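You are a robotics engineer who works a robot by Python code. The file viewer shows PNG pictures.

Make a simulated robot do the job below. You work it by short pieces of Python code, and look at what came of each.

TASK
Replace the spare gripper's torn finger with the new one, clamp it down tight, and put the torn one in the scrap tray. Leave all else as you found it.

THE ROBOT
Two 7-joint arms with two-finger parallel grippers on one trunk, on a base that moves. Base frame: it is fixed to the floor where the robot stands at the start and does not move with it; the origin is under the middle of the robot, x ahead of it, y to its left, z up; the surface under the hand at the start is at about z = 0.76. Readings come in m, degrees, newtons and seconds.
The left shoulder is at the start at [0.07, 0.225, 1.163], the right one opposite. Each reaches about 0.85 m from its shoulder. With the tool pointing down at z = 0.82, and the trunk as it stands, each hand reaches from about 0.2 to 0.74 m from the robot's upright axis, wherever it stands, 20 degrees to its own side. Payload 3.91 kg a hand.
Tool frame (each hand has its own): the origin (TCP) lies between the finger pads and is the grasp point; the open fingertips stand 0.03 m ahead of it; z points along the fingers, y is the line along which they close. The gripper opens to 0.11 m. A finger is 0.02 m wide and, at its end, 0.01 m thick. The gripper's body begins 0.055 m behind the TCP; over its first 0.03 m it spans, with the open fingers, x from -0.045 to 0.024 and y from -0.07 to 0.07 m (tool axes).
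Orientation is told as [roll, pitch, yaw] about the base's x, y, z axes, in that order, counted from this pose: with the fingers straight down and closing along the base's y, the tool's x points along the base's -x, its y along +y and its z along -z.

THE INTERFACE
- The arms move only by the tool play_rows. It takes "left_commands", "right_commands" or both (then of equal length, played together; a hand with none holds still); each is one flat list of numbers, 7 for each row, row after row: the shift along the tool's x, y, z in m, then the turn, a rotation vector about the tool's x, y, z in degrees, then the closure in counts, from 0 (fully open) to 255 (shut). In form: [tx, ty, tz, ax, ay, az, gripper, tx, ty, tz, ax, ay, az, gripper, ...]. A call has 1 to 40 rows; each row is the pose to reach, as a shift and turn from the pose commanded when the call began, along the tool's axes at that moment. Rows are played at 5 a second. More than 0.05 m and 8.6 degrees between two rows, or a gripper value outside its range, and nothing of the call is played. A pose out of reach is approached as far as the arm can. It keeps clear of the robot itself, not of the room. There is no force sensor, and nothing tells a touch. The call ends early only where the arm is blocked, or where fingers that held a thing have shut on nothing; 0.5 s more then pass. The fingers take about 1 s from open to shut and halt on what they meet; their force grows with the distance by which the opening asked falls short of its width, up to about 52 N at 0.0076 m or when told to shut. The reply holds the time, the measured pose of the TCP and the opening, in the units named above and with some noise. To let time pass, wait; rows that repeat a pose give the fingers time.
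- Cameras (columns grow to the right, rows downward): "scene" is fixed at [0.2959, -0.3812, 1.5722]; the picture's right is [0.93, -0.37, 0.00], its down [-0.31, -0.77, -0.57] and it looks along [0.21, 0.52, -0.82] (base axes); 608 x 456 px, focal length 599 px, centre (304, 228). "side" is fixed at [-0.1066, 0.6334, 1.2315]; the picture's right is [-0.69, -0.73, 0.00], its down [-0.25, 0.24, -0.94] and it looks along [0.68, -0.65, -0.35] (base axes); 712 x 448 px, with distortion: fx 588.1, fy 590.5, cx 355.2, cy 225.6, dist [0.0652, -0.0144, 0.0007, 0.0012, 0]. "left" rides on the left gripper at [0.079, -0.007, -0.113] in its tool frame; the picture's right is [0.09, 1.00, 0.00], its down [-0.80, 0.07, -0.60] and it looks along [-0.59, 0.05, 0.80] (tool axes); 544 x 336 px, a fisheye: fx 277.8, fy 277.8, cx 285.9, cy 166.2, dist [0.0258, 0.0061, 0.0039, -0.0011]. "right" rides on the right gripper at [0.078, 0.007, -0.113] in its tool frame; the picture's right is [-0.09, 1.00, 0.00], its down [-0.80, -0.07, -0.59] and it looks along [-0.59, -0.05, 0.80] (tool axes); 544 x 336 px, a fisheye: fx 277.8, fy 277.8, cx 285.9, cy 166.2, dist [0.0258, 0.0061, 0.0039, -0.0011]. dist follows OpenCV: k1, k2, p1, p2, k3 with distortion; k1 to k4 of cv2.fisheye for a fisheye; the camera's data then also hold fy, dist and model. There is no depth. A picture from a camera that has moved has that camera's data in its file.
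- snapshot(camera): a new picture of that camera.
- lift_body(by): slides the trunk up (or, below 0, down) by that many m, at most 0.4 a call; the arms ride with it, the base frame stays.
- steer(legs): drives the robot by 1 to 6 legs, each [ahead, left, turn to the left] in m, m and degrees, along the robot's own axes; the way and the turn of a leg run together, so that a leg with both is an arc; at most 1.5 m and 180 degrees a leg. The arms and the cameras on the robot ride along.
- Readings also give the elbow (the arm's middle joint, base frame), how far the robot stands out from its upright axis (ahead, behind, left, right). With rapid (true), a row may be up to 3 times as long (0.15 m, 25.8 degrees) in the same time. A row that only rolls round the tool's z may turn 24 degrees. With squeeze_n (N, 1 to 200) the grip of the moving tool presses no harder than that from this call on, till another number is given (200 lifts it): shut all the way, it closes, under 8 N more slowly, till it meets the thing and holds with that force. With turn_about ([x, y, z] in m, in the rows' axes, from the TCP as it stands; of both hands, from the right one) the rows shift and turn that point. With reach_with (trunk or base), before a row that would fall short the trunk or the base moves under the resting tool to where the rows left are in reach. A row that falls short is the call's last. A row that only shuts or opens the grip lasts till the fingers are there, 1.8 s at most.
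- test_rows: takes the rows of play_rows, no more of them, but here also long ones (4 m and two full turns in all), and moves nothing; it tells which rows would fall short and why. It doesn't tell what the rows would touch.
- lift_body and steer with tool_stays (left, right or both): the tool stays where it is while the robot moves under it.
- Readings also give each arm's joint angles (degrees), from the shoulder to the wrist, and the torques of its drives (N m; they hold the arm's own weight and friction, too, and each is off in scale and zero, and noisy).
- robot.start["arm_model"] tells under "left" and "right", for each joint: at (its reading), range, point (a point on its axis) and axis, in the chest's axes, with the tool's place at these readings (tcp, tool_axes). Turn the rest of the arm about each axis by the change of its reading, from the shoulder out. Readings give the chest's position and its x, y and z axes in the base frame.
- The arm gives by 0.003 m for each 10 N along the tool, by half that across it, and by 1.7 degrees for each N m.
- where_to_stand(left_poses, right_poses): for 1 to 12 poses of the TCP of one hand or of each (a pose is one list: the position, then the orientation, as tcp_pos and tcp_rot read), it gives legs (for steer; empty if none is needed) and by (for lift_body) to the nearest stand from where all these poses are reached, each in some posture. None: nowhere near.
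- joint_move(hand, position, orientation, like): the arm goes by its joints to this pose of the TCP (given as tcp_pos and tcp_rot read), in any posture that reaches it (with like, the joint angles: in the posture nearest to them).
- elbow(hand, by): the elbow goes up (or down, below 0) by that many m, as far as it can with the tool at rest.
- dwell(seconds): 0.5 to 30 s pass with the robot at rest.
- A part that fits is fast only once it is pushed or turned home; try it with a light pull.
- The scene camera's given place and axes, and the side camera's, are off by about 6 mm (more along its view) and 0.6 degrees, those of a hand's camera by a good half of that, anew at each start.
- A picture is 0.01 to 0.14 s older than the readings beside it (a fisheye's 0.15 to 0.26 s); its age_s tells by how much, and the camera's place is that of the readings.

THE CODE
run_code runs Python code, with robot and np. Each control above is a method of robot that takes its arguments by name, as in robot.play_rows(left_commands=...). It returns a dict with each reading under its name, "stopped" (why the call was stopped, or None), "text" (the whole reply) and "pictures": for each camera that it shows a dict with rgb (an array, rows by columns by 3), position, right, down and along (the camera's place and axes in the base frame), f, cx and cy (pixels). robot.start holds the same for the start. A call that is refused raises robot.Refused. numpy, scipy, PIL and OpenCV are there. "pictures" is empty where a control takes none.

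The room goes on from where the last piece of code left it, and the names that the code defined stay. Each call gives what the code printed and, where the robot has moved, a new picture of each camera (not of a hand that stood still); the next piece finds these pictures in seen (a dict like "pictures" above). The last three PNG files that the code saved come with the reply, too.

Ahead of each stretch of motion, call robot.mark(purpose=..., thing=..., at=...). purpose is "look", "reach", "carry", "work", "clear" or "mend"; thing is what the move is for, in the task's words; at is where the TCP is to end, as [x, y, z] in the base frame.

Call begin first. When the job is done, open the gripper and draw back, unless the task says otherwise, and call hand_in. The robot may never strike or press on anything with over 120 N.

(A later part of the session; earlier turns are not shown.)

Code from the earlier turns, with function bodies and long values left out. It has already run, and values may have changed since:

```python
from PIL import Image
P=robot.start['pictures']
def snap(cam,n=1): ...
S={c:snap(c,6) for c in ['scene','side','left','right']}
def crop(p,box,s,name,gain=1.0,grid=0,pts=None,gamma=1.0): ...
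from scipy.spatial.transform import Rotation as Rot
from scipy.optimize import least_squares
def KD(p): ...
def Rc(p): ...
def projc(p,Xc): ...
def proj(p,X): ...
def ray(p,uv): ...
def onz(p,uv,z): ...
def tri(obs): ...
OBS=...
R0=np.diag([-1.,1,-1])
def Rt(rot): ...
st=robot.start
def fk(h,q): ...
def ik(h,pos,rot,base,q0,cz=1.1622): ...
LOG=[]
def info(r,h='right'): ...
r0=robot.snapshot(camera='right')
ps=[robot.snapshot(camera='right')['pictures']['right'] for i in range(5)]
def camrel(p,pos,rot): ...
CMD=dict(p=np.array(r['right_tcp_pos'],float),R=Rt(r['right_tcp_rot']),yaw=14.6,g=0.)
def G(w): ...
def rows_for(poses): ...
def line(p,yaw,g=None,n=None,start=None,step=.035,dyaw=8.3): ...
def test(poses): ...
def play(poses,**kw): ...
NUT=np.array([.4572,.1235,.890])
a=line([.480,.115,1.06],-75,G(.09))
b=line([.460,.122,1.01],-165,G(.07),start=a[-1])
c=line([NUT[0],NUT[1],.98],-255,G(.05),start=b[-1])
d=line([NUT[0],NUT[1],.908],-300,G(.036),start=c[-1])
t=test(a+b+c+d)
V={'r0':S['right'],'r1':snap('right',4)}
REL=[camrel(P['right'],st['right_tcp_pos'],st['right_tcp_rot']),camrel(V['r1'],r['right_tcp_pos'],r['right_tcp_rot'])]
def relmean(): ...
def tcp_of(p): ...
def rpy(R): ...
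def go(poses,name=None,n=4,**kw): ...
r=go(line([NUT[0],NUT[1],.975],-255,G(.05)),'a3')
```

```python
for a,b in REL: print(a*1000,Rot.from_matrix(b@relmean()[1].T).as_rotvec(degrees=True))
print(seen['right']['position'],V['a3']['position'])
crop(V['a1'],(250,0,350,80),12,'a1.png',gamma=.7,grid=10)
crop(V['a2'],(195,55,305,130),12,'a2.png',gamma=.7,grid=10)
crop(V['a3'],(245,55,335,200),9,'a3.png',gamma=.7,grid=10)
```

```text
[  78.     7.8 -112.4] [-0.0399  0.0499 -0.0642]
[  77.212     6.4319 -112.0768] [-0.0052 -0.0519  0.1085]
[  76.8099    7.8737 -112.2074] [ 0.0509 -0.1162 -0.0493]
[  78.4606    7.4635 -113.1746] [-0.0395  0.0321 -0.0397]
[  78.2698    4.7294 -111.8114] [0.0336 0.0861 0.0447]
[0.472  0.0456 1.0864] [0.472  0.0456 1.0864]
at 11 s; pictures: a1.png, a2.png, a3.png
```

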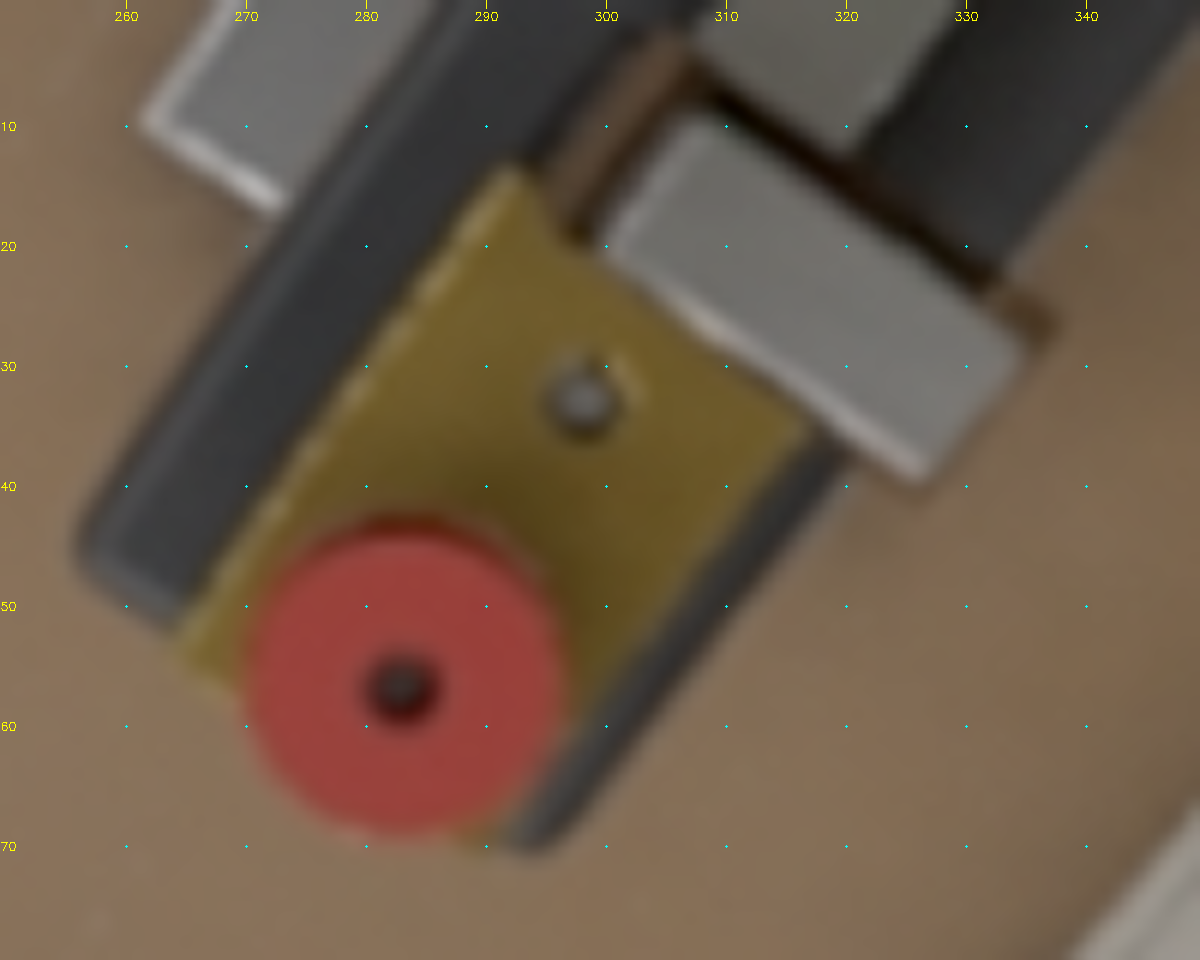

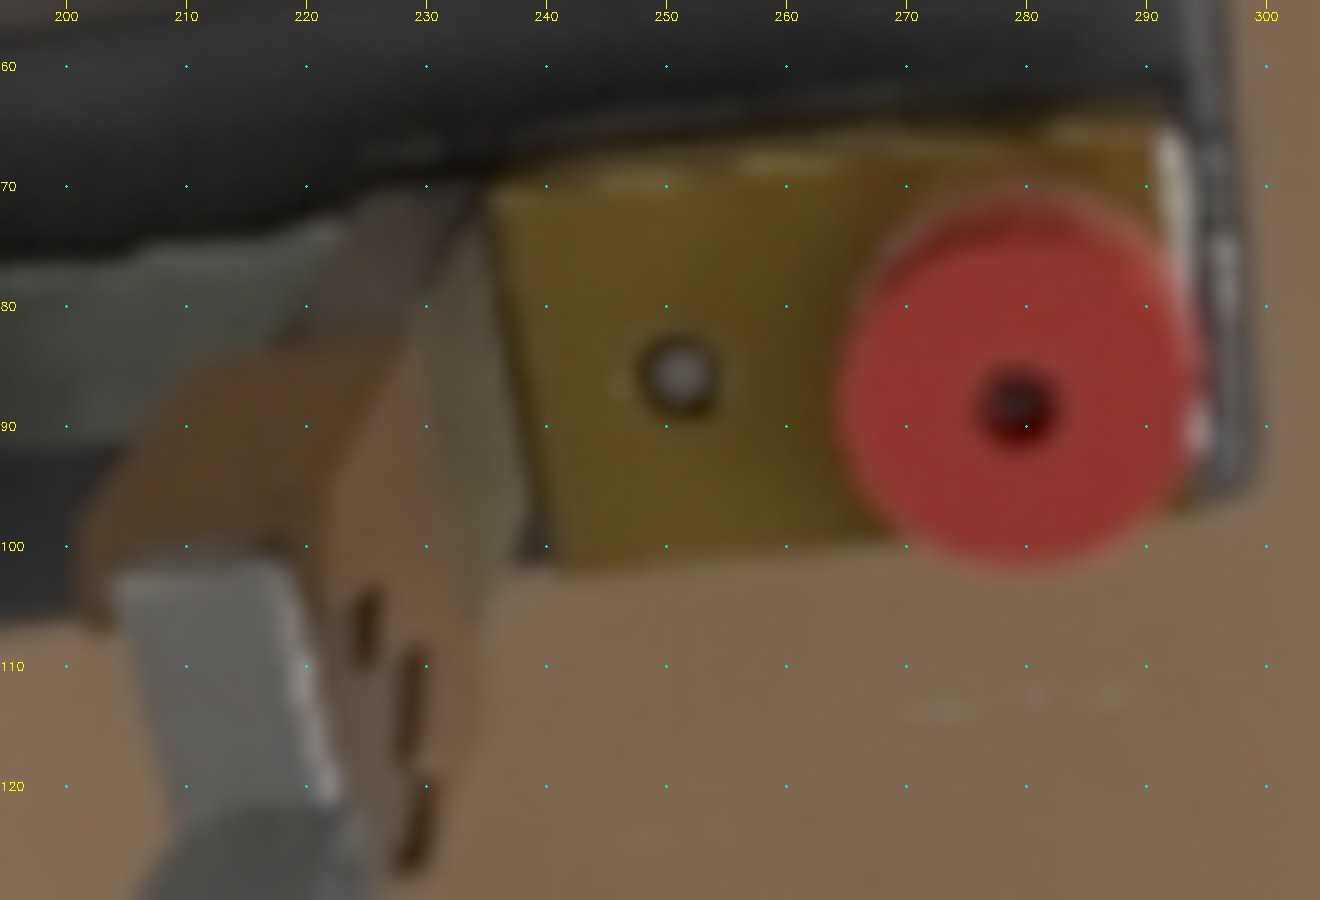

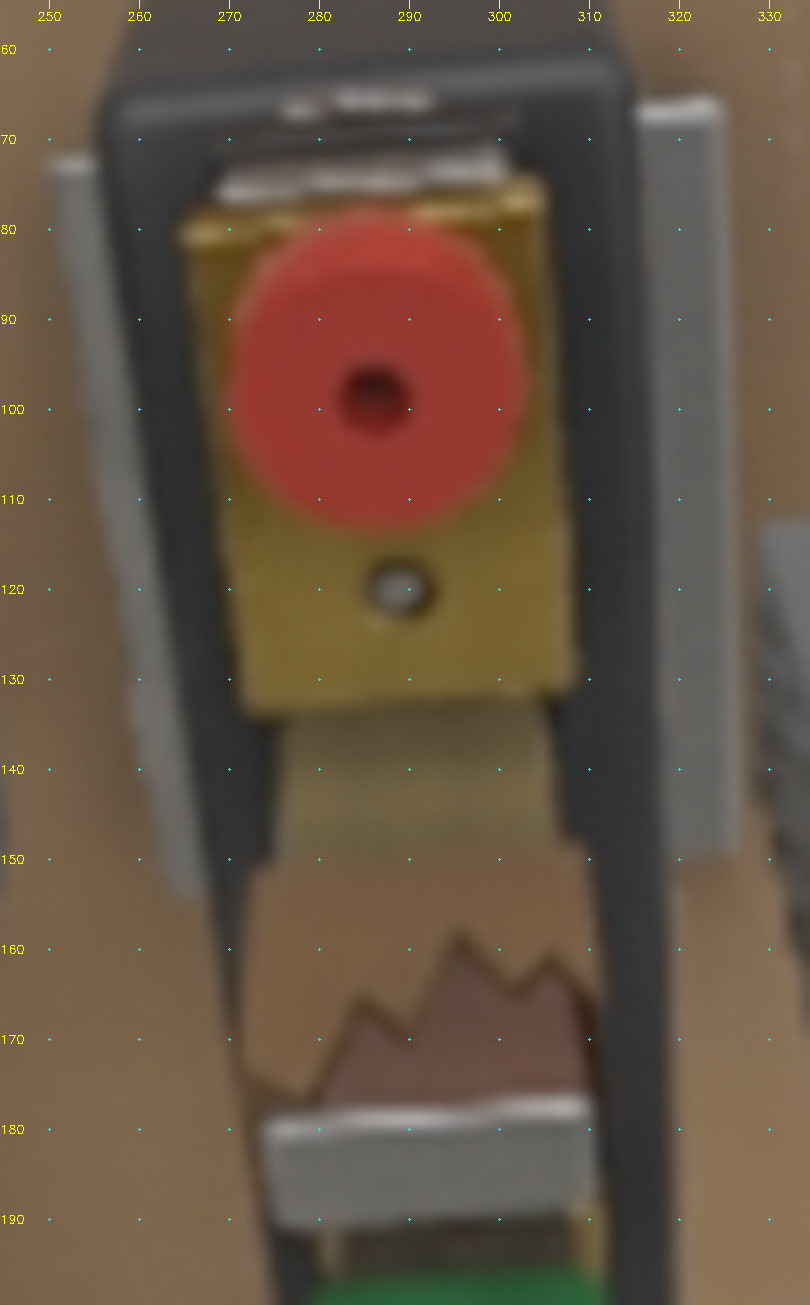

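```python
NOM_t=np.array([.078,.007,-.1128]);NOM_R=relmean()[1]
READ={'r0':(st['right_tcp_pos'],st['right_tcp_rot']),'r1':([0.5392,0.0967,1.1189],[-.1,.1,14.6])}
for k,l in zip(('a1','a2','a3'),LOG): READ[k]=(l[1]['right_tcp_pos'],l[1]['right_tcp_rot'])
for k in READ: V[k]['read']=READ[k]
O={k:{('r0' if c=='right' else c):uv for c,uv in o.items()} for k,o in OBS.items()}
def add(k,**kw): O.setdefault(k,{}).update(kw)
add('nutR',a1=(283,57),a2=(279.3,88.4),a3=(286.2,98.9))
add('pinR',a1=(298.1,32.9),a2=(251.1,85.8),a3=(288.9,119.9))
add('nutL',a2=(131.8,108))
add('tornTop',a1=(317.2,24.2),a3=(292.5,184.2))
add('tA',a1=(299.4,20.5),a3=(310.3,177),r0=(437.6,49.6),scene=(250.6,162.3))   # robot side, nut side
add('tB',a1=(326.2,40),a2=(218.3,101.4),a3=(273.8,179.6),r0=(439.5,71),scene=(265.4,153.8))
add('tC',a1=(335.2,28.5),a2=(204,102.7),a3=(274.8,191),r0=(447.7,69.5),scene=(261.2,149.3))
add('plRFL',a1=(292.3,13),a2=(240.8,102.6),a3=(308.6,131.3))
add('plRBL',a2=(235.2,70.6),a3=(271.6,134.2))
add('plRFR',a1=(263.8,54.4),a3=(304.6,76.6))
add('plRBR',a2=(292.2,65.2),a3=(264.8,80.2),scene=(290.8,202))
add('baseFR',a1=(261,9.8),a3=(324.6,66.2))
add('baseBR',a2=(268.3,21.5),a3=(250.3,72.4))
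add('baseFL',a3=(326.5,149.5))
add('baseBL',a2=(176,36.5),a3=(263.5,154))
add('bdNut',a1=(299.6,174.3),a3=(149.7,43),scene=(409,243.8),r0=(311.8,143.3))
add('bdPin',a1=(307.2,166.8),a3=(146,26.6),scene=(400.4,236))
add('bdCor',a1=(274.2,156),scene=(401.2,286),r0=(291,118.8))
add('estop',a3=(427.3,62.6))
TIPS=[(.1098,(192.4,125.4),(379,111.5)),(.09,(207.4,123),(362.6,111.6)),(.0697,(223.2,121.2),(345.8,112.1)),(.0496,(239.8,119.8),(329.2,112.7))]
def mkcam(p,pos,Rcw):
    q={k:v for k,v in p.items()}; q['position']=pos;q['right'],q['down'],q['along']=Rcw.T; return q
def rv(v): return Rot.from_rotvec(v,degrees=True).as_matrix()
def dang(A,B): return Rot.from_matrix(A@B.T).as_rotvec(degrees=True)
def prior_pose(p):
    R2=Rc(p).T@NOM_R.T; p2=p['position']-R2@NOM_t
    p1=np.array(p['read'][0]);R1=Rt(p['read'][1])
    ps=[p1,p2];
    if 'cmd' in p and not p.get('loaded'): ps.append(p['cmd']['p']+CMDOFF)
    return np.mean(ps,0),Rot.from_matrix([R1,R2]).mean().as_matrix()
CMDOFF=np.array([0.0003,0,-.0005])
def BA(verbose=True):
    hv=sorted({c for o in O.values() for c in o if c in V}); fx=['scene','side','left']
    pk=[k for k in O if len(O[k])>1]
    pri={c:prior_pose(V[c]) for c in hv}
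    X0=np.array([tri([((V[c] if c in V else S[c]),uv) for c,uv in O[k].items()])[0] for k in pk])
    def unpack(x):
        mt=NOM_t+x[:3]/1000;mR=rv(x[3:6])@NOM_R;i=6;cams={};hp={}
        for c in hv:
            hp[c]=(pri[c][0]+x[i:i+3]/1000,rv(x[i+3:i+6])@pri[c][1]);i+=6
            cams[c]=mkcam(V[c],hp[c][0]+hp[c][1]@mt,hp[c][1]@mR)
        for c in fx:
            cams[c]=mkcam(S[c],S[c]['position']+x[i:i+3]/1000,rv(x[i+3:i+6])@Rc(S[c]).T);i+=6
        return mt,mR,cams,hp,X0+x[i:].reshape(-1,3)/1000
    sig=np.r_[[2.5]*3,[.3]*3,np.tile([.4]*3+[.07]*3,len(hv)),np.tile([6]*3+[.6]*3,2),[3]*3,[.35]*3]
    def f(x):
        mt,mR,cams,hp,X=unpack(x);res=[x[:len(sig)]/sig]
        for c in cams:
            idx=[i for i,k in enumerate(pk) if c in O[k]]
            if idx: res.append(((proj(cams[c],X[idx])-[O[pk[i]][c] for i in idx])/.4).ravel())
        tc=mkcam(V['r0'],mt,mR)
        for w,a,b in TIPS: res.append(((proj(tc,[[.01,-w/2,.03],[.01,w/2,.03]])-[a,b])/[.6,1.5]).ravel())
        return np.concatenate(res)
    s=least_squares(f,np.zeros(len(sig)+X0.size),loss='soft_l1')
    mt,mR,cams,hp,X=unpack(s.x)
    sd=np.sqrt(np.diag(np.linalg.inv(s.jac.T@s.jac)))
    print('mount',s.x[:6],'sd',sd[:6],'cost',s.cost)
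    if verbose:
        for i,c in enumerate(hv+fx): print(c,s.x[6+6*i:12+6*i].round(2))
        for i,k in enumerate(pk): print(k,X[i],sd[len(sig)+3*i:len(sig)+3*i+3].round(1),{c:np.round(proj(cams[c],X[i])[0]-uv,1).tolist() for c,uv in O[k].items()})
        tc=mkcam(V['r0'],mt,mR)
        for w,a,b in TIPS: print((proj(tc,[[.01,-w/2,.03],[.01,w/2,.03]])-[a,b]).ravel())
    return mt,mR,cams,hp,dict(zip(pk,X))
MT,MR,C,HP,X=BA()
```

```text
mount [ 0.142   0.155   0.7142  0.0197  0.6213 -0.0358] sd [0.5915 0.3836 0.551  0.0889 0.1615 0.1844] cost 468.48449524173253
a1 [-0.07 -0.03 -0.24  0.04  0.01  0.03]
a2 [ 0.26  0.39  0.    0.01 -0.01 -0.04]
a3 [-0.76 -0.76  0.56 -0.01 -0.    0.  ]
r0 [ 0.22  0.07 -0.08 -0.01 -0.04  0.  ]
scene [ 4.19  7.87  3.16 -0.06  0.8  -0.47]
side [-6.47 11.19 -0.99 -0.23  0.28  0.11]
left [ 0.79 -0.43 -5.52  0.54  0.24 -0.15]
nutR [0.4559 0.1268 0.8843] [0.4 0.4 1.3] {'scene': [0.4, 0.3], 'side': [-0.1, -0.2], 'r0': [-0.2, -0.2], 'left': [0.1, 0.2], 'a1': [0.0, -0.0], 'a2': [-0.1, 0.2], 'a3': [-0.0, 0.1]}
nutL [0.4181 0.2668 0.8837] [0.7 0.9 1.3] {'scene': [-0.0, -0.2], 'side': [0.4, 0.1], 'r0': [-0.3, 0.1], 'left': [0.0, -0.0], 'a2': [-0.2, -0.0]}
pinR [0.4491 0.152  0.8698] [0.4 0.5 1.5] {'scene': [0.3, 0.2], 'r0': [-0.4, -0.0], 'a1': [0.2, 0.0], 'a2': [0.0, 0.0], 'a3': [0.2, 0.3]}
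pinL [0.4246 0.2418 0.8699] [1.1 1.1 1.7] {'side': [-0.1, 0.0], 'left': [-0.1, -0.1]}
tornTop [0.4436 0.1715 0.9314] [0.5 0.5 1.1] {'scene': [-0.1, -0.2], 'side': [0.0, -0.1], 'r0': [0.4, -0.1], 'left': [0.0, 0.2], 'a1': [0.0, -0.1], 'a3': [0.0, -0.6]}
baseFR [0.4085 0.1278 0.7593] [0.6 0.7 2. ] {'scene': [0.1, 0.3], 'side': [-0.0, -0.0], 'r0': [-0.3, 0.2], 'left': [-0.1, -0.1], 'a1': [0.3, 0.1], 'a3': [0.3, 1.0]}
baseFL [0.3778 0.2433 0.7589] [0.9 1.  2.1] {'scene': [0.2, 0.1], 'side': [-0.1, 0.1], 'left': [-0.1, 0.3], 'a3': [0.4, 0.2]}
greenTop [0.4308 0.2204 0.9316] [0.7 0.7 1.2] {'scene': [-0.5, 0.1], 'side': [-0.3, 0.1], 'r0': [-0.1, -0.1], 'left': [-0.2, 0.3]}
h1 [ 0.7707 -0.0923  0.7587] [3.  1.5 4.3] {'scene': [0.0, -0.1], 'r0': [-0.0, -0.1]}
h2 [ 0.7795 -0.1168  0.7589] [3.1 1.6 4.3] {'scene': [0.0, -0.0], 'r0': [-0.0, -0.1]}
plRFR [0.4436 0.1109 0.8695] [0.5 0.5 1.4] {'scene': [-0.0, -0.1], 'side': [0.3, 0.1], 'r0': [0.1, 1.1], 'left': [0.4, -0.5], 'a1': [-0.5, 0.2], 'a3': [-0.1, 0.1]}
plRFL [0.4303 0.16   0.8696] [0.5 0.5 1.4] {'scene': [-0.3, 0.2], 'side': [0.0, -0.1], 'r0': [-0.2, 0.2], 'left': [0.1, -0.8], 'a1': [0.1, 0.4], 'a2': [-0.3, 0.5], 'a3': [-0.4, -0.0]}
tA [0.4325 0.1627 0.9321] [0.5 0.6 1.2] {'a1': [-0.4, -0.3], 'a3': [-0.2, -0.2], 'r0': [0.1, 0.6], 'scene': [-0.1, -0.2]}
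tB [0.4576 0.1693 0.9323] [0.4 0.5 1. ] {'a1': [-0.0, -0.1], 'a2': [0.3, -0.2], 'a3': [0.1, -0.0], 'r0': [0.5, -0.1], 'scene': [0.2, -0.4]}
tC [0.455  0.1801 0.9319] [0.5 0.5 1.1] {'a1': [-0.0, 0.5], 'a2': [-0.2, -0.2], 'a3': [0.5, -0.1], 'r0': [0.1, -0.5], 'scene': [0.1, -0.5]}
plRBL [0.4621 0.1678 0.871 ] [0.5 0.7 1.7] {'a2': [0.1, -0.1], 'a3': [0.1, 0.1]}
plRBR [0.4747 0.1187 0.8707] [0.4 0.5 1.5] {'a2': [-0.1, 0.1], 'a3': [0.1, -0.0], 'scene': [0.6, -0.0]}
baseBR [0.496  0.1496 0.7592] [0.6 0.7 3.5] {'a2': [0.1, -0.1], 'a3': [0.1, 0.1]}
baseBL [0.4646 0.2647 0.7606] [0.9 2.1 4.4] {'a2': [0.2, -0.3], 'a3': [0.3, 0.3]}
bdNut [0.6227 0.0184 0.811 ] [1.3 1.  2.5] {'a1': [0.1, -0.5], 'a3': [-16.2, -89.9], 'scene': [-0.6, 0.2], 'r0': [0.6, -0.1]}
bdPin [0.611  0.0427 0.8058] [2.  1.7 2.6] {'a1': [0.2, -8.0], 'a3': [-0.9, -49.8], 'scene': [-6.8, -0.0]}
bdCor [ 0.5999 -0.0166  0.7543] [1.2 0.9 2.7] {'a1': [-0.0, 0.0], 'scene': [-0.0, 0.1], 'r0': [0.1, 0.1]}
[-0.4143  0.0985  0.0108 -0.6188]
[ 0.1161  0.7594 -0.0595  0.0167]
[ 0.822   0.8165 -0.582   0.4055]
[ 1.0715  0.5488 -1.4647  0.8221]
at 11 s; pictures: none, as the robot has not moved
```

```python
del O['bdPin']; del O['bdNut']['a3']
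def tile(items,name,cols=None,**kw):
    ims=[]
    for it in items:
        p,box,s=it[:3]
        crop(p,box,s,'/tmp/_t.png',pts=it[3] if len(it)>3 else None,**kw); ims.append(np.array(Image.open('/tmp/_t.png')))
    cols=cols or len(ims)
    H=max(i.shape[0] for i in ims);W=max(i.shape[1] for i in ims)
    rows=int(np.ceil(len(ims)/cols));out=np.zeros((rows*H,cols*W,3),np.uint8)
    for j,i in enumerate(ims): out[j//cols*H:j//cols*H+i.shape[0],j%cols*W:j%cols*W+i.shape[1]]=i
    Image.fromarray(out).save(name)
its=[]
for k,(w,a,b) in zip(('r0','a1','a2','a3'),TIPS):
    its.append((V[k],(int(a[0])-20,int(a[1])-8,int(a[0])+14,int(a[1])+32),10,[a]))
    its.append((V[k],(int(b[0])-10,int(b[1])-8,int(b[0])+24,int(b[1])+32),10,[b]))
tile(its,'a.png',cols=4,gamma=.6,grid=5)
```

```text
at 11 s; pictures: _t.png, a.png
```

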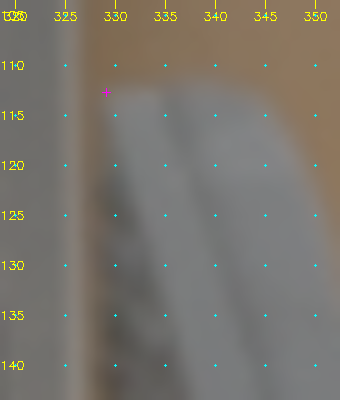

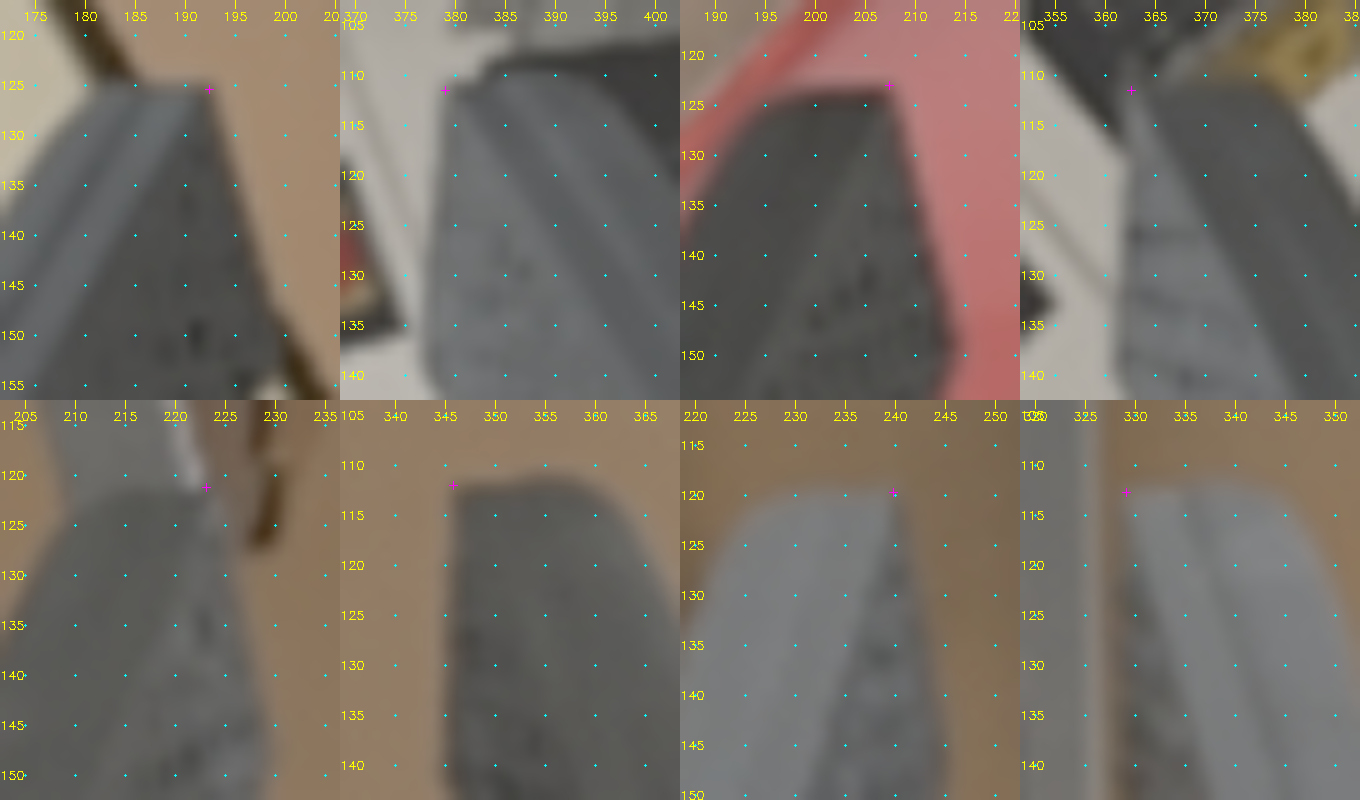

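```python
TIPS=[(.1098,(192.6,124.9),(379,111.3)),(.09,(207.6,122.8),(362.6,111.3)),(.0697,(223.5,121.0),(345.9,111.8)),(.0496,(240.3,119.0),(329.0,112.4))]
TOBS=[]  # (hand view, fixed cam, tool point, uv)
def BA(verbose=True):
    hv=sorted({c for o in O.values() for c in o if c in V}|{t[0] for t in TOBS}); fx=['scene','side','left','left1']
    pk=[k for k in O if len(O[k])>1]
    pri={c:prior_pose(V[c]) for c in hv}
    X0=np.array([tri([((V[c] if c in V else S[c]),uv) for c,uv in O[k].items()])[0] for k in pk])
    def unpack(x):
        mt=NOM_t+x[:3]/1000;mR=rv(x[3:6])@NOM_R;i=7;cams={};hp={}
        for c in hv:
            hp[c]=(pri[c][0]+x[i:i+3]/1000,rv(x[i+3:i+6])@pri[c][1]);i+=6
            cams[c]=mkcam(V[c],hp[c][0]+hp[c][1]@mt,hp[c][1]@mR)
        for c in fx:
            cams[c]=mkcam(S[c],S[c]['position']+x[i:i+3]/1000,rv(x[i+3:i+6])@Rc(S[c]).T);i+=6
        return mt,mR,cams,hp,X0+x[i:].reshape(-1,3)/1000
    sig=np.r_[[2.5]*3,[.35]*3,2,np.tile([.4]*3+[.07]*3,len(hv)),np.tile([6]*3+[.6]*3,2),np.tile([3]*3+[.35]*3,2)]
    def tipres(x,mt,mR):
        tc=mkcam(V['r0'],mt,mR)
        return [(proj(tc,[[.01,-w/2-x[6]/1000,.03],[.01,w/2+x[6]/1000,.03]])-[a,b]) for w,a,b in TIPS]
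    def f(x):
        mt,mR,cams,hp,X=unpack(x);res=[x[:len(sig)]/sig]
        for c in cams:
            idx=[i for i,k in enumerate(pk) if c in O[k]]
            if idx: res.append(((proj(cams[c],X[idx])-[O[pk[i]][c] for i in idx])/.35).ravel())
        res+=[(t/[.4,1.5]).ravel() for t in tipres(x,mt,mR)]
        for h,c,pt,uv in TOBS: res.append((proj(cams[c],hp[h][0]+hp[h][1]@np.array(pt))[0]-uv)/.5)
        return np.concatenate(res)
    s=least_squares(f,np.zeros(len(sig)+X0.size),loss='soft_l1',f_scale=2)
    mt,mR,cams,hp,X=unpack(s.x)
    sd=np.sqrt(np.diag(np.linalg.inv(s.jac.T@s.jac)))
    print('mount',s.x[:7],'sd',sd[:7],'cost',s.cost)
    if verbose:
        for i,c in enumerate(hv+fx): print(c,s.x[7+6*i:13+6*i].round(2))
        for i,k in enumerate(pk): print(k,X[i],sd[len(sig)+3*i:len(sig)+3*i+3].round(1),'maxres',max(np.abs(proj(cams[c],X[i])[0]-uv).max() for c,uv in O[k].items()).round(1))
        print(np.round(tipres(s.x,mt,mR),1).reshape(-1,4))
        for h,c,pt,uv in TOBS: print(h,c,proj(cams[c],hp[h][0]+hp[h][1]@np.array(pt))[0]-uv)
    return mt,mR,cams,hp,dict(zip(pk,X))
MT,MR,C,HP,X=BA()
def tips(hp,w,ys=(0,.01)): return [hp[0]+hp[1]@np.array([x,s*(w/2+y),.03]) for s in(1,-1) for x in(-.01,.01) for y in ys]
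sd3=snap('side',6)
def tile(items,name,cols=None,**kw):
    ims=[]
    for it in items:
        p,box,s=it[:3]
        crop(p,box,s,'/tmp/_t.bmp',pts=it[3] if len(it)>3 else None,**kw); ims.append(np.array(Image.open('/tmp/_t.bmp')))
    cols=cols or len(ims)
    H=max(i.shape[0] for i in ims);W=max(i.shape[1] for i in ims)
    rows=int(np.ceil(len(ims)/cols));out=np.zeros((rows*H,cols*W,3),np.uint8)
    for j,i in enumerate(ims): out[j//cols*H:j//cols*H+i.shape[0],j%cols*W:j%cols*W+i.shape[1]]=i
    Image.fromarray(out).save(name)
tile([(sd3,(305,200,380,290),10,proj(C['side'],tips(HP['a3'],.0516))),(S['side'],(378,80,465,130),8,proj(C['side'],tips(HP['r0'],.112)))],'a.png',gamma=.6,grid=10)
crop(S['left1'],(45,10,185,100),9,'b.png',gamma=.7,grid=10)
```

```text
mount [ 2.5754  0.0123 -1.7611  0.04    0.032  -0.1872  0.9854] sd [0.5572 0.3129 0.7887 0.0718 0.116  0.1691 0.2289] cost 35.289306072028424
a1 [ 0.18 -0.16  0.12  0.02 -0.01 -0.01]
a2 [ 0.18  0.17  0.07  0.01  0.   -0.03]
a3 [-0.64 -0.06 -0.2  -0.01  0.01  0.06]
r0 [ 0.13  0.04  0.07 -0.02 -0.02 -0.01]
scene [ 1.4   1.61  3.25  0.32  0.34 -0.19]
side [-0.4   7.22 -3.11 -0.39  0.15  0.04]
left [ 0.99 -1.03 -4.95  0.33  0.07 -0.11]
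left1 [ 0.  0.  0. -0.  0.  0.]
nutR [0.4562 0.1265 0.8885] [0.3 0.3 1. ] maxres 0.3
nutL [0.4181 0.266  0.8882] [0.6 0.7 1.1] maxres 0.3
pinR [0.4494 0.1515 0.8744] [0.4 0.4 1.2] maxres 0.3
pinL [0.4246 0.241  0.8744] [1.  0.9 1.4] maxres 0.1
tornTop [0.4437 0.1713 0.935 ] [0.4 0.4 0.9] maxres 0.3
baseFR [0.4096 0.1273 0.7649] [0.5 0.4 1.5] maxres 0.4
baseFL [0.3782 0.2425 0.7652] [0.7 0.8 1.5] maxres 0.3
greenTop [0.4307 0.2199 0.9355] [0.6 0.6 1. ] maxres 0.4
h1 [ 0.772  -0.0915  0.7665] [2.4 1.3 3.3] maxres 0.1
h2 [ 0.7809 -0.116   0.7668] [2.4 1.3 3.3] maxres 0.1
plRFR [0.4441 0.1106 0.8738] [0.4 0.3 1.1] maxres 1.0
plRFL [0.4307 0.1595 0.8741] [0.4 0.4 1.1] maxres 0.7
tA [0.4326 0.1626 0.9351] [0.4 0.4 0.9] maxres 0.6
tB [0.4577 0.1693 0.9353] [0.4 0.4 0.9] maxres 0.3
tC [0.4551 0.1801 0.935 ] [0.4 0.4 0.9] maxres 0.6
plRBL [0.4621 0.1674 0.8754] [0.4 0.5 1.4] maxres 0.1
plRBR [0.4748 0.1186 0.875 ] [0.3 0.4 1.2] maxres 0.2
baseBR [0.4954 0.1491 0.7686] [0.5 0.6 2.6] maxres 0.0
baseBL [0.4644 0.2617 0.771 ] [0.7 1.4 2.9] maxres 0.1
bdNut [0.624  0.0177 0.8179] [1.  0.7 1.8] maxres 0.3
bdCor [ 0.6012 -0.0167  0.7613] [1.  0.7 2.1] maxres 0.1
[[-0.3 -0.6 -0.1 -1.1]
 [-0.  -0.2  0.2 -0.4]
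 [ 0.2 -0.  -0.  -0.1]
 [-0.1  0.4 -0.3  0.2]]
at 11 s; pictures: a.png, b.png
```

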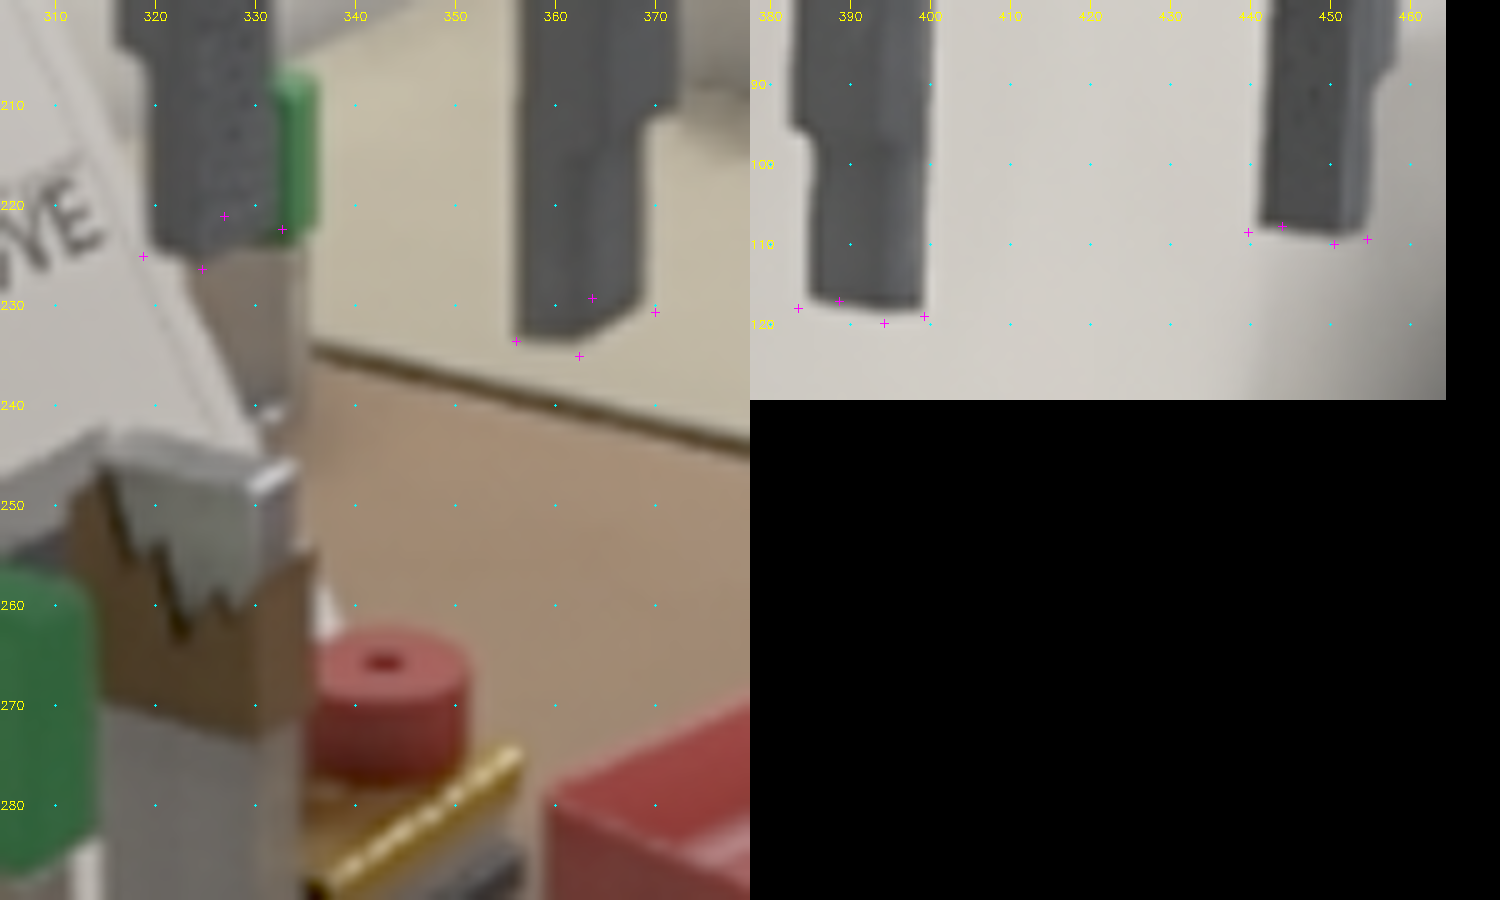

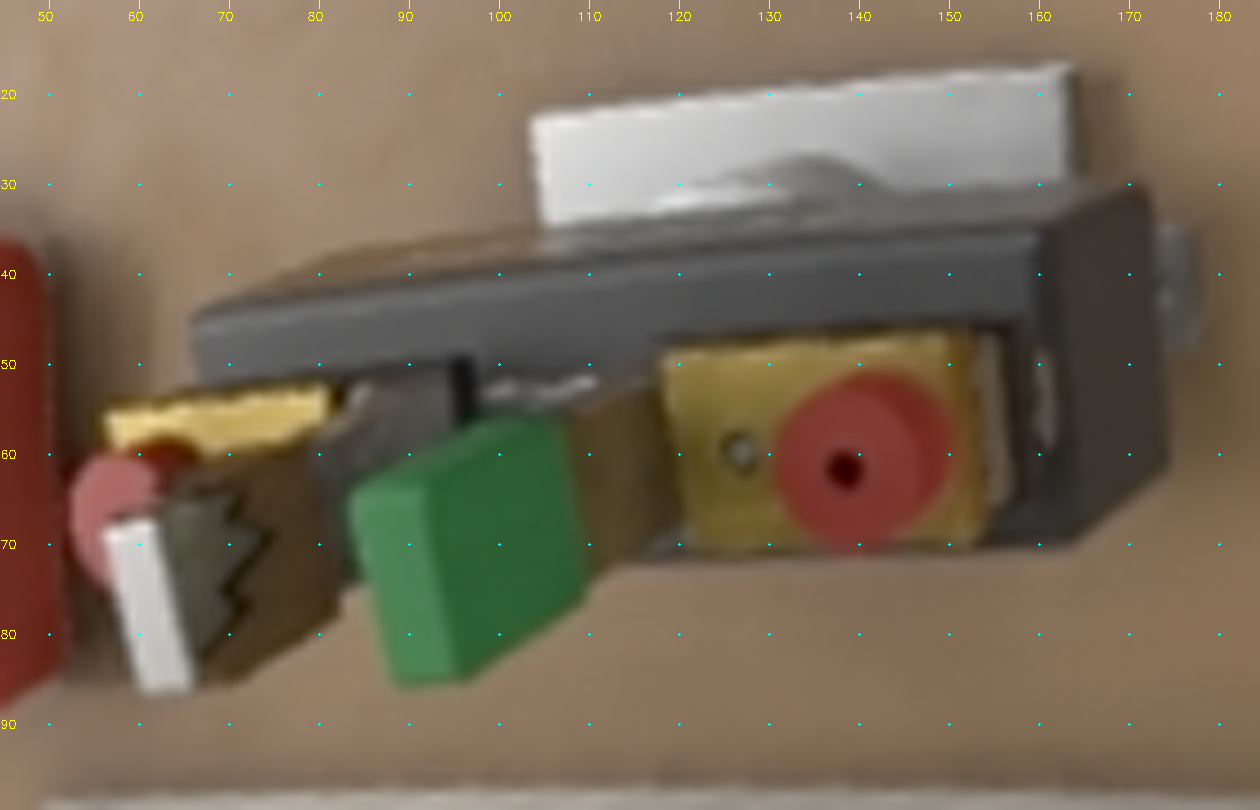

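```python
TOBS=[('a3','side',(-.01,.0258,.03),(356.2,233.4)),('r0','side',(-.01,-.056,.03),(441,108.2)),('r0','side',(.01,.056,.03),(399.1,118.2))]
print([proj(C[c],HP[h][0]+HP[h][1]@np.array(pt)) for h,c,pt,uv in TOBS])
add('nutL',left1=(138.4,61.7));add('pinL',left1=(127,59.7));add('baseFR',left1=(103.4,22.3));add('baseFL',left1=(163.4,16.5));add('tornTop',left1=(61,76.8))
MT,MR,C,HP,X=BA(False)
for k in('nutR','nutL','pinR','tornTop','plRFL','baseFR','h1','h2','bdCor'): print(k,X[k])
def go(poses,name=None,n=4,loaded=False,**kw):
    r=play(poses,**kw)
    p=snap('right',1); p=snap('right',n if name else 1); p['w']=r['right_gripper_width']; p['cmd']=dict(CMD);p['read']=(r['right_tcp_pos'],r['right_tcp_rot']);p['loaded']=True
    tp,tR=prior_pose(p);p['loaded']=loaded; print('   mean pose',tp,rpy(tR).round(2),'err mm',np.round(1000*(tp-CMD['p']),2))
    if name: V[name]=p
    V['last']=p
    return r
def hcam(p):
    tp,tR=prior_pose(p); return mkcam(p,tp+tR@MT,tR@MR)
def tcam(): return mkcam(V['r0'],MT,MR)
def circ(c,r,n=16): return [np.array(c)+[r*np.cos(a),r*np.sin(a),0] for a in np.arange(n)*2*np.pi/n]
NUT=X['nutR'].copy()
robot.mark(purpose='reach',thing='nut of the torn finger',at=[NUT[0],NUT[1],.9075])
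a=line([NUT[0],NUT[1],.9075],-315,G(.036),start=(CMD['p'],CMD['yaw'],G(.036)))
r=go(a,'n0')
tile([(V['n0'],(230,70,350,190),7,proj(tcam(),circ([0,0,.0185],.013)+[np.array([0,0,.0185])])),(snap('side',4),(305,225,385,305),10)],'a.png',gamma=.7,grid=10)
```

```text
[array([[356.1465, 233.6554]]), array([[439.8676, 108.5309]]), array([[399.3115, 119.0753]])]
mount [ 2.6139 -0.0405 -1.6368  0.0456  0.0273 -0.239   0.9594] sd [0.5468 0.3009 0.7113 0.0708 0.11   0.1571 0.2137] cost 41.0033311840826
nutR [0.4562 0.1266 0.8882]
nutL [0.4179 0.266  0.8879]
pinR [0.4493 0.1516 0.8741]
tornTop [0.4436 0.1713 0.9347]
plRFL [0.4306 0.1596 0.8738]
baseFR [0.4096 0.1272 0.7646]
h1 [ 0.7723 -0.0914  0.7662]
h2 [ 0.7812 -0.1159  0.7665]
bdCor [ 0.6014 -0.0166  0.7609]
t 12.7 stop None pos [0.4578 0.1259 0.908 ] rot [0.2, 0.2, 44.6] w 0.0356
   q [109.7, 6.8, -106.7, 107.6, -70.5, 14.4, 160.3] tau [13.22, 1.94, 5.18, -1.87, -0.09, 0.13, 0.04] base [0.106, 0.0006, 14.4] chest [0.1109, 0.0008, 1.1616]
   cmd [0.4562 0.1266 0.9075] -315.0 err mm [ 1.6 -0.7  0.5] dyaw -0.4
   mean pose [0.4575 0.1261 0.9072] [ 0.17  0.22 44.6 ] err mm [ 1.32 -0.5  -0.32]
at 13 s; pictures: scene, right, side, a.png
```

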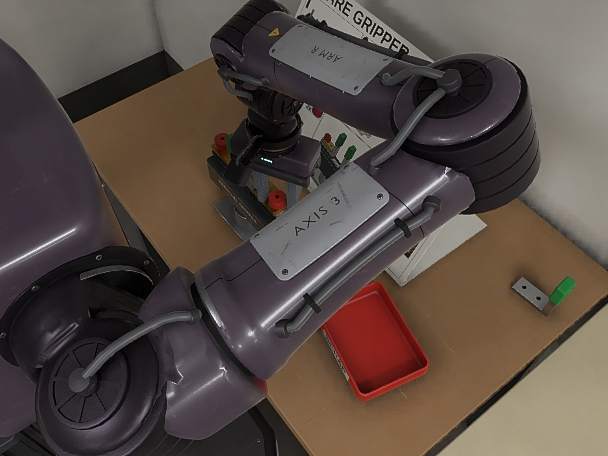

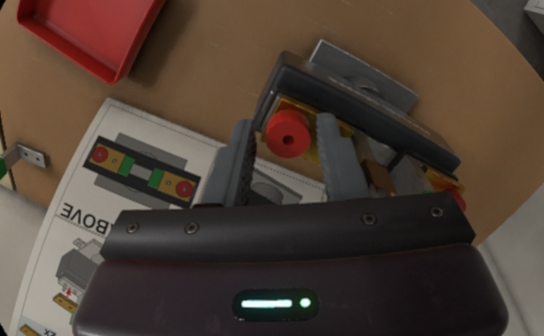

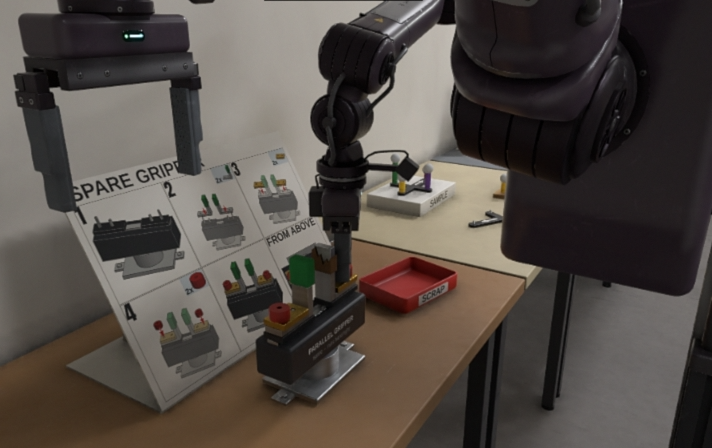

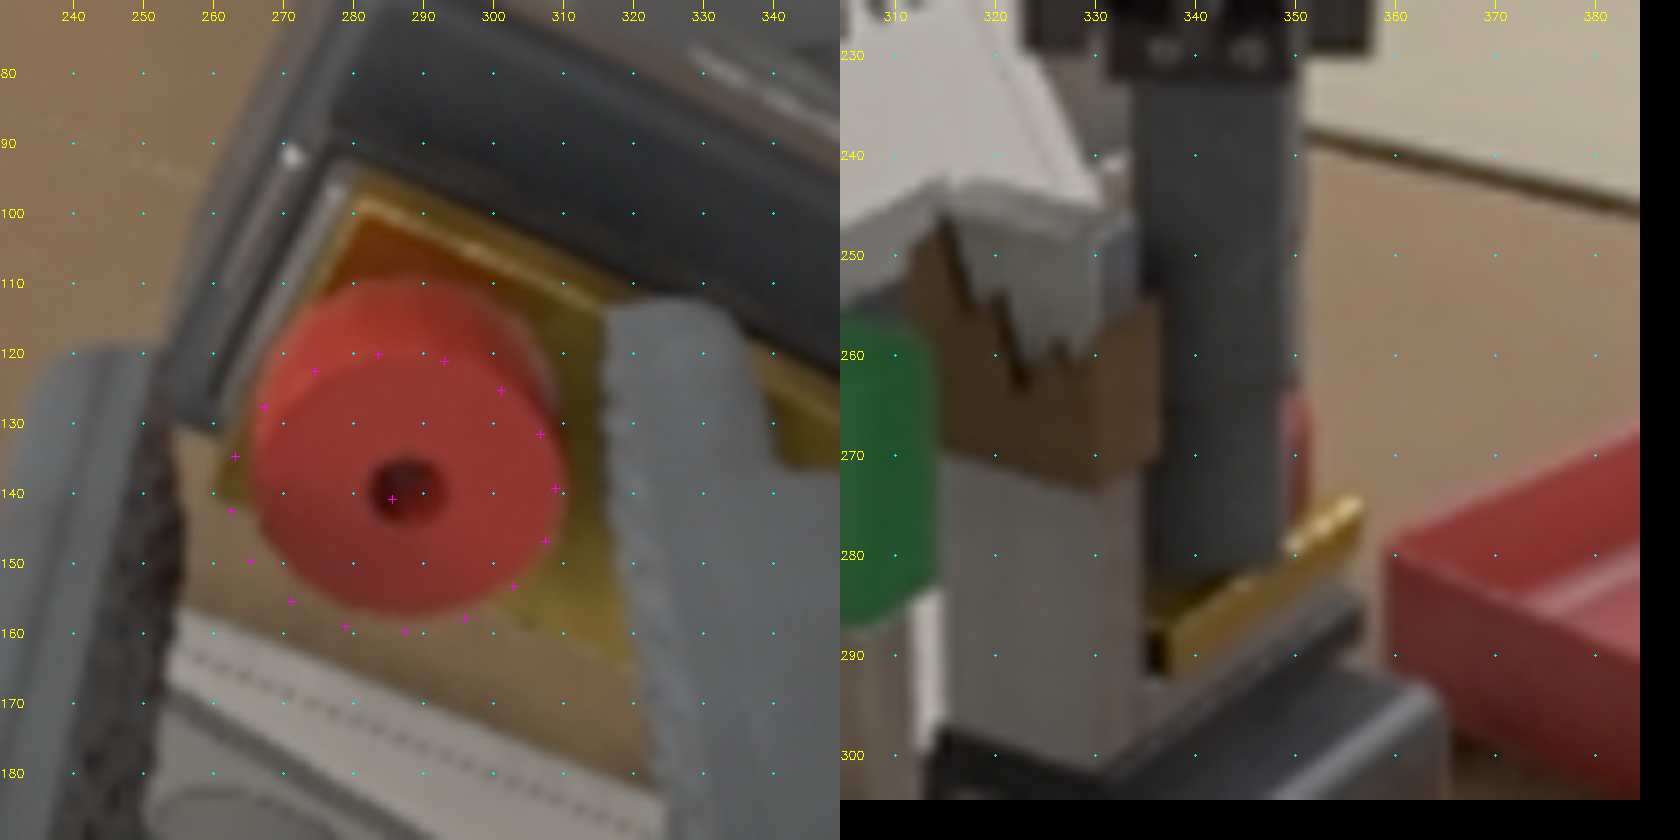

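```python
for k in('a1','a2','a3','n0'): V[k]['cmd']=dict(V[k]['cmd'],p=V[k]['cmd']['p']+[.0008,-.0002,-.0004])
CMD['p']=CMD['p']+[.0008,-.0002,-.0004];CMDOFF=np.zeros(3)
add('nutR',n0=(287.7,139.8))
def N(z): return np.array([NUT[0],NUT[1],z])
robot.mark(purpose='work',thing='nut of the torn finger',at=list(N(.907)))
r=go([(N(.907),-315,G(.036)),(N(.907),-315,255)],'n1',loaded=True)
r=go([(N(.907),y,255) for y in(-310,-295,-275,-255,-235,-215,-195)],'n2',loaded=True)
def nutview(keys,name='a.png'):
    tile([(V[k],(240,85,335,175),7,proj(tcam(),circ([0,0,.0185],.013)+[np.array([0,0,.0185])])) for k in keys]+[(snap('side',4),(315,240,375,300),10)],name,gamma=.7,grid=10)
nutview(['n1','n2'])
```

```text
t 13.6 stop None pos [0.4547 0.1251 0.9067] rot [0.1, 0.3, 44.7] w 0.0247
   q [109.6, 6.8, -106.7, 107.8, -70.5, 14.4, 160.4] tau [13.45, 2.91, 4.87, -2.25, -0.22, -0.1, -0.03] base [0.106, 0.0006, 14.4] chest [0.1105, 0.0009, 1.1616]
   cmd [0.4562 0.1266 0.907 ] -315 err mm [-1.5 -1.5 -0.3] dyaw -0.3
   mean pose [0.4555 0.1252 0.9061] [ 0.14  0.26 44.7 ] err mm [-0.69 -1.36 -0.87]
t 15.4 stop None pos [0.4569 0.1262 0.9064] rot [0.1, 0.2, 165.1] w 0.0247
   q [124.0, 1.2, -119.7, 110.4, -51.9, 22.4, 47.2] tau [12.32, 4.15, 4.15, -1.92, 0.18, 0.75, 0.06] base [0.1061, 0.0007, 14.4] chest [0.1108, 0.0019, 1.1618]
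   cmd [0.4562 0.1266 0.907 ] -195 err mm [ 0.7 -0.4 -0.6] dyaw 0.1
   mean pose [0.4575 0.126  0.9065] [  0.16   0.16 165.13] err mm [ 1.28 -0.59 -0.5 ]
at 15 s; pictures: scene, right, side, a.png
```

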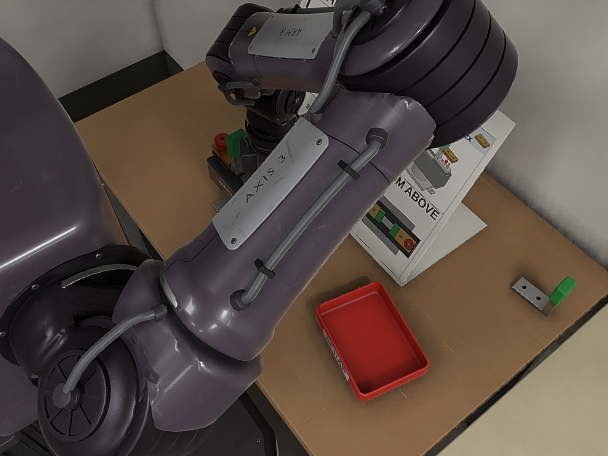

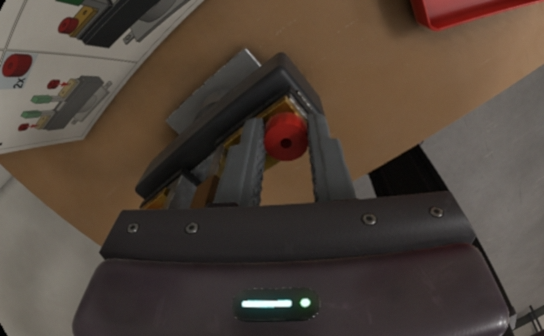

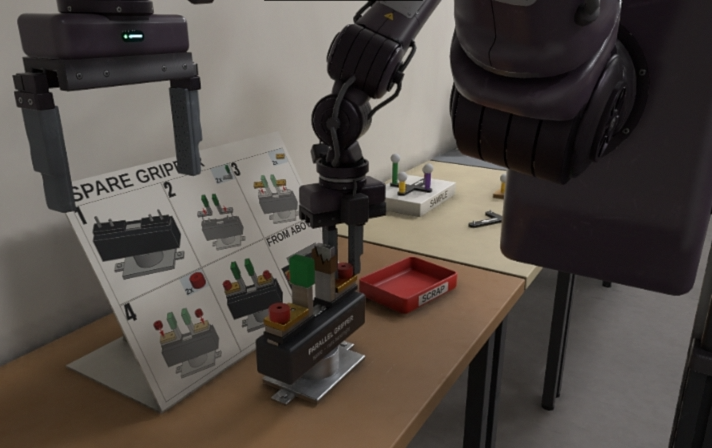

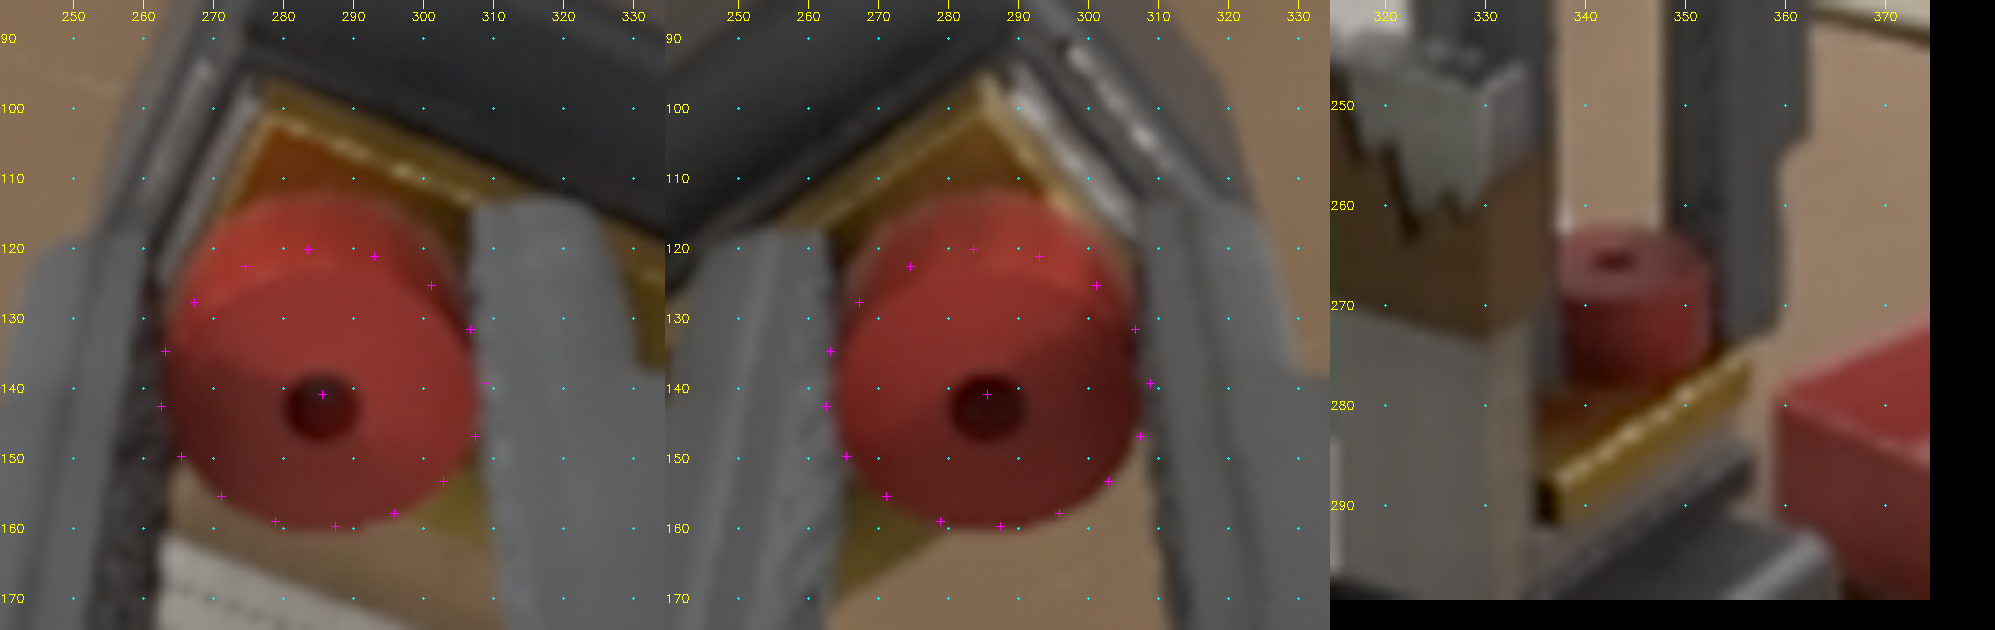

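```python
def nut_side(p,c=(343,265.8)):
    a=p['rgb'][...,0].astype(float)
    x,y=c
    for it in range(3):
        xi,yi=int(round(x)),int(round(y))
        w=a[yi-2:yi+3,xi-4:xi+5]; yy,xx=np.mgrid[yi-2:yi+3,xi-4:xi+5]
        f=lambda q:(q[0]+q[4]*(xx-xi)-q[1]*np.exp(-((xx-q[2])/1.9)**2-((yy-q[3])/.95)**2)-w).ravel()
        s=least_squares(f,[w.max(),60,x,y,0]);x,y=s.x[2:4]
    return round(x,2),round(y,2)
print(nut_side(S['side']),nut_side(sd3),nut_side(snap('side',6)), 'px/mm',proj(C['side'],N(.889))-proj(C['side'],N(.888)))
def NE(z,yaw,e): return N(z)+Rt([0,0,yaw])@np.array([e,0,0])
ys=np.linspace(-195,15,10)[1:]
poses=[(NE(.907+.0012*(y+195)/210,y,.0012),y,255) for y in ys]
try: r=go(poses,'n3',loaded=True)
except robot.Refused as e: print('refused',e)
print(nut_side(snap('side',6)))
nutview(['n2','last'])
```

```text
(np.float64(342.94), np.float64(265.71)) (np.float64(342.95), np.float64(265.73)) (np.float64(342.94), np.float64(265.76)) px/mm [[ 0.     -0.6501]]
t 17.7 stop None pos [0.4536 0.1258 0.9069] rot [0.2, 0.0, 15.0] w 0.0247
   q [140.1, -9.1, -133.5, 113.3, -25.6, 28.8, -151.0] tau [11.64, 6.58, 2.59, -2.76, -0.08, 1.27, 0.01] base [0.106, 0.0007, 14.4] chest [0.1105, 0.0024, 1.1617]
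   cmd [0.455  0.1263 0.9082] 15.0 err mm [-1.4 -0.5 -1.3] dyaw 0.0
   mean pose [0.4544 0.1256 0.907 ] [ 0.22  0.01 15.03] err mm [-0.64 -0.63 -1.18]
(np.float64(343.53), np.float64(268.46))
at 18 s; pictures: scene, right, side, a.png
```

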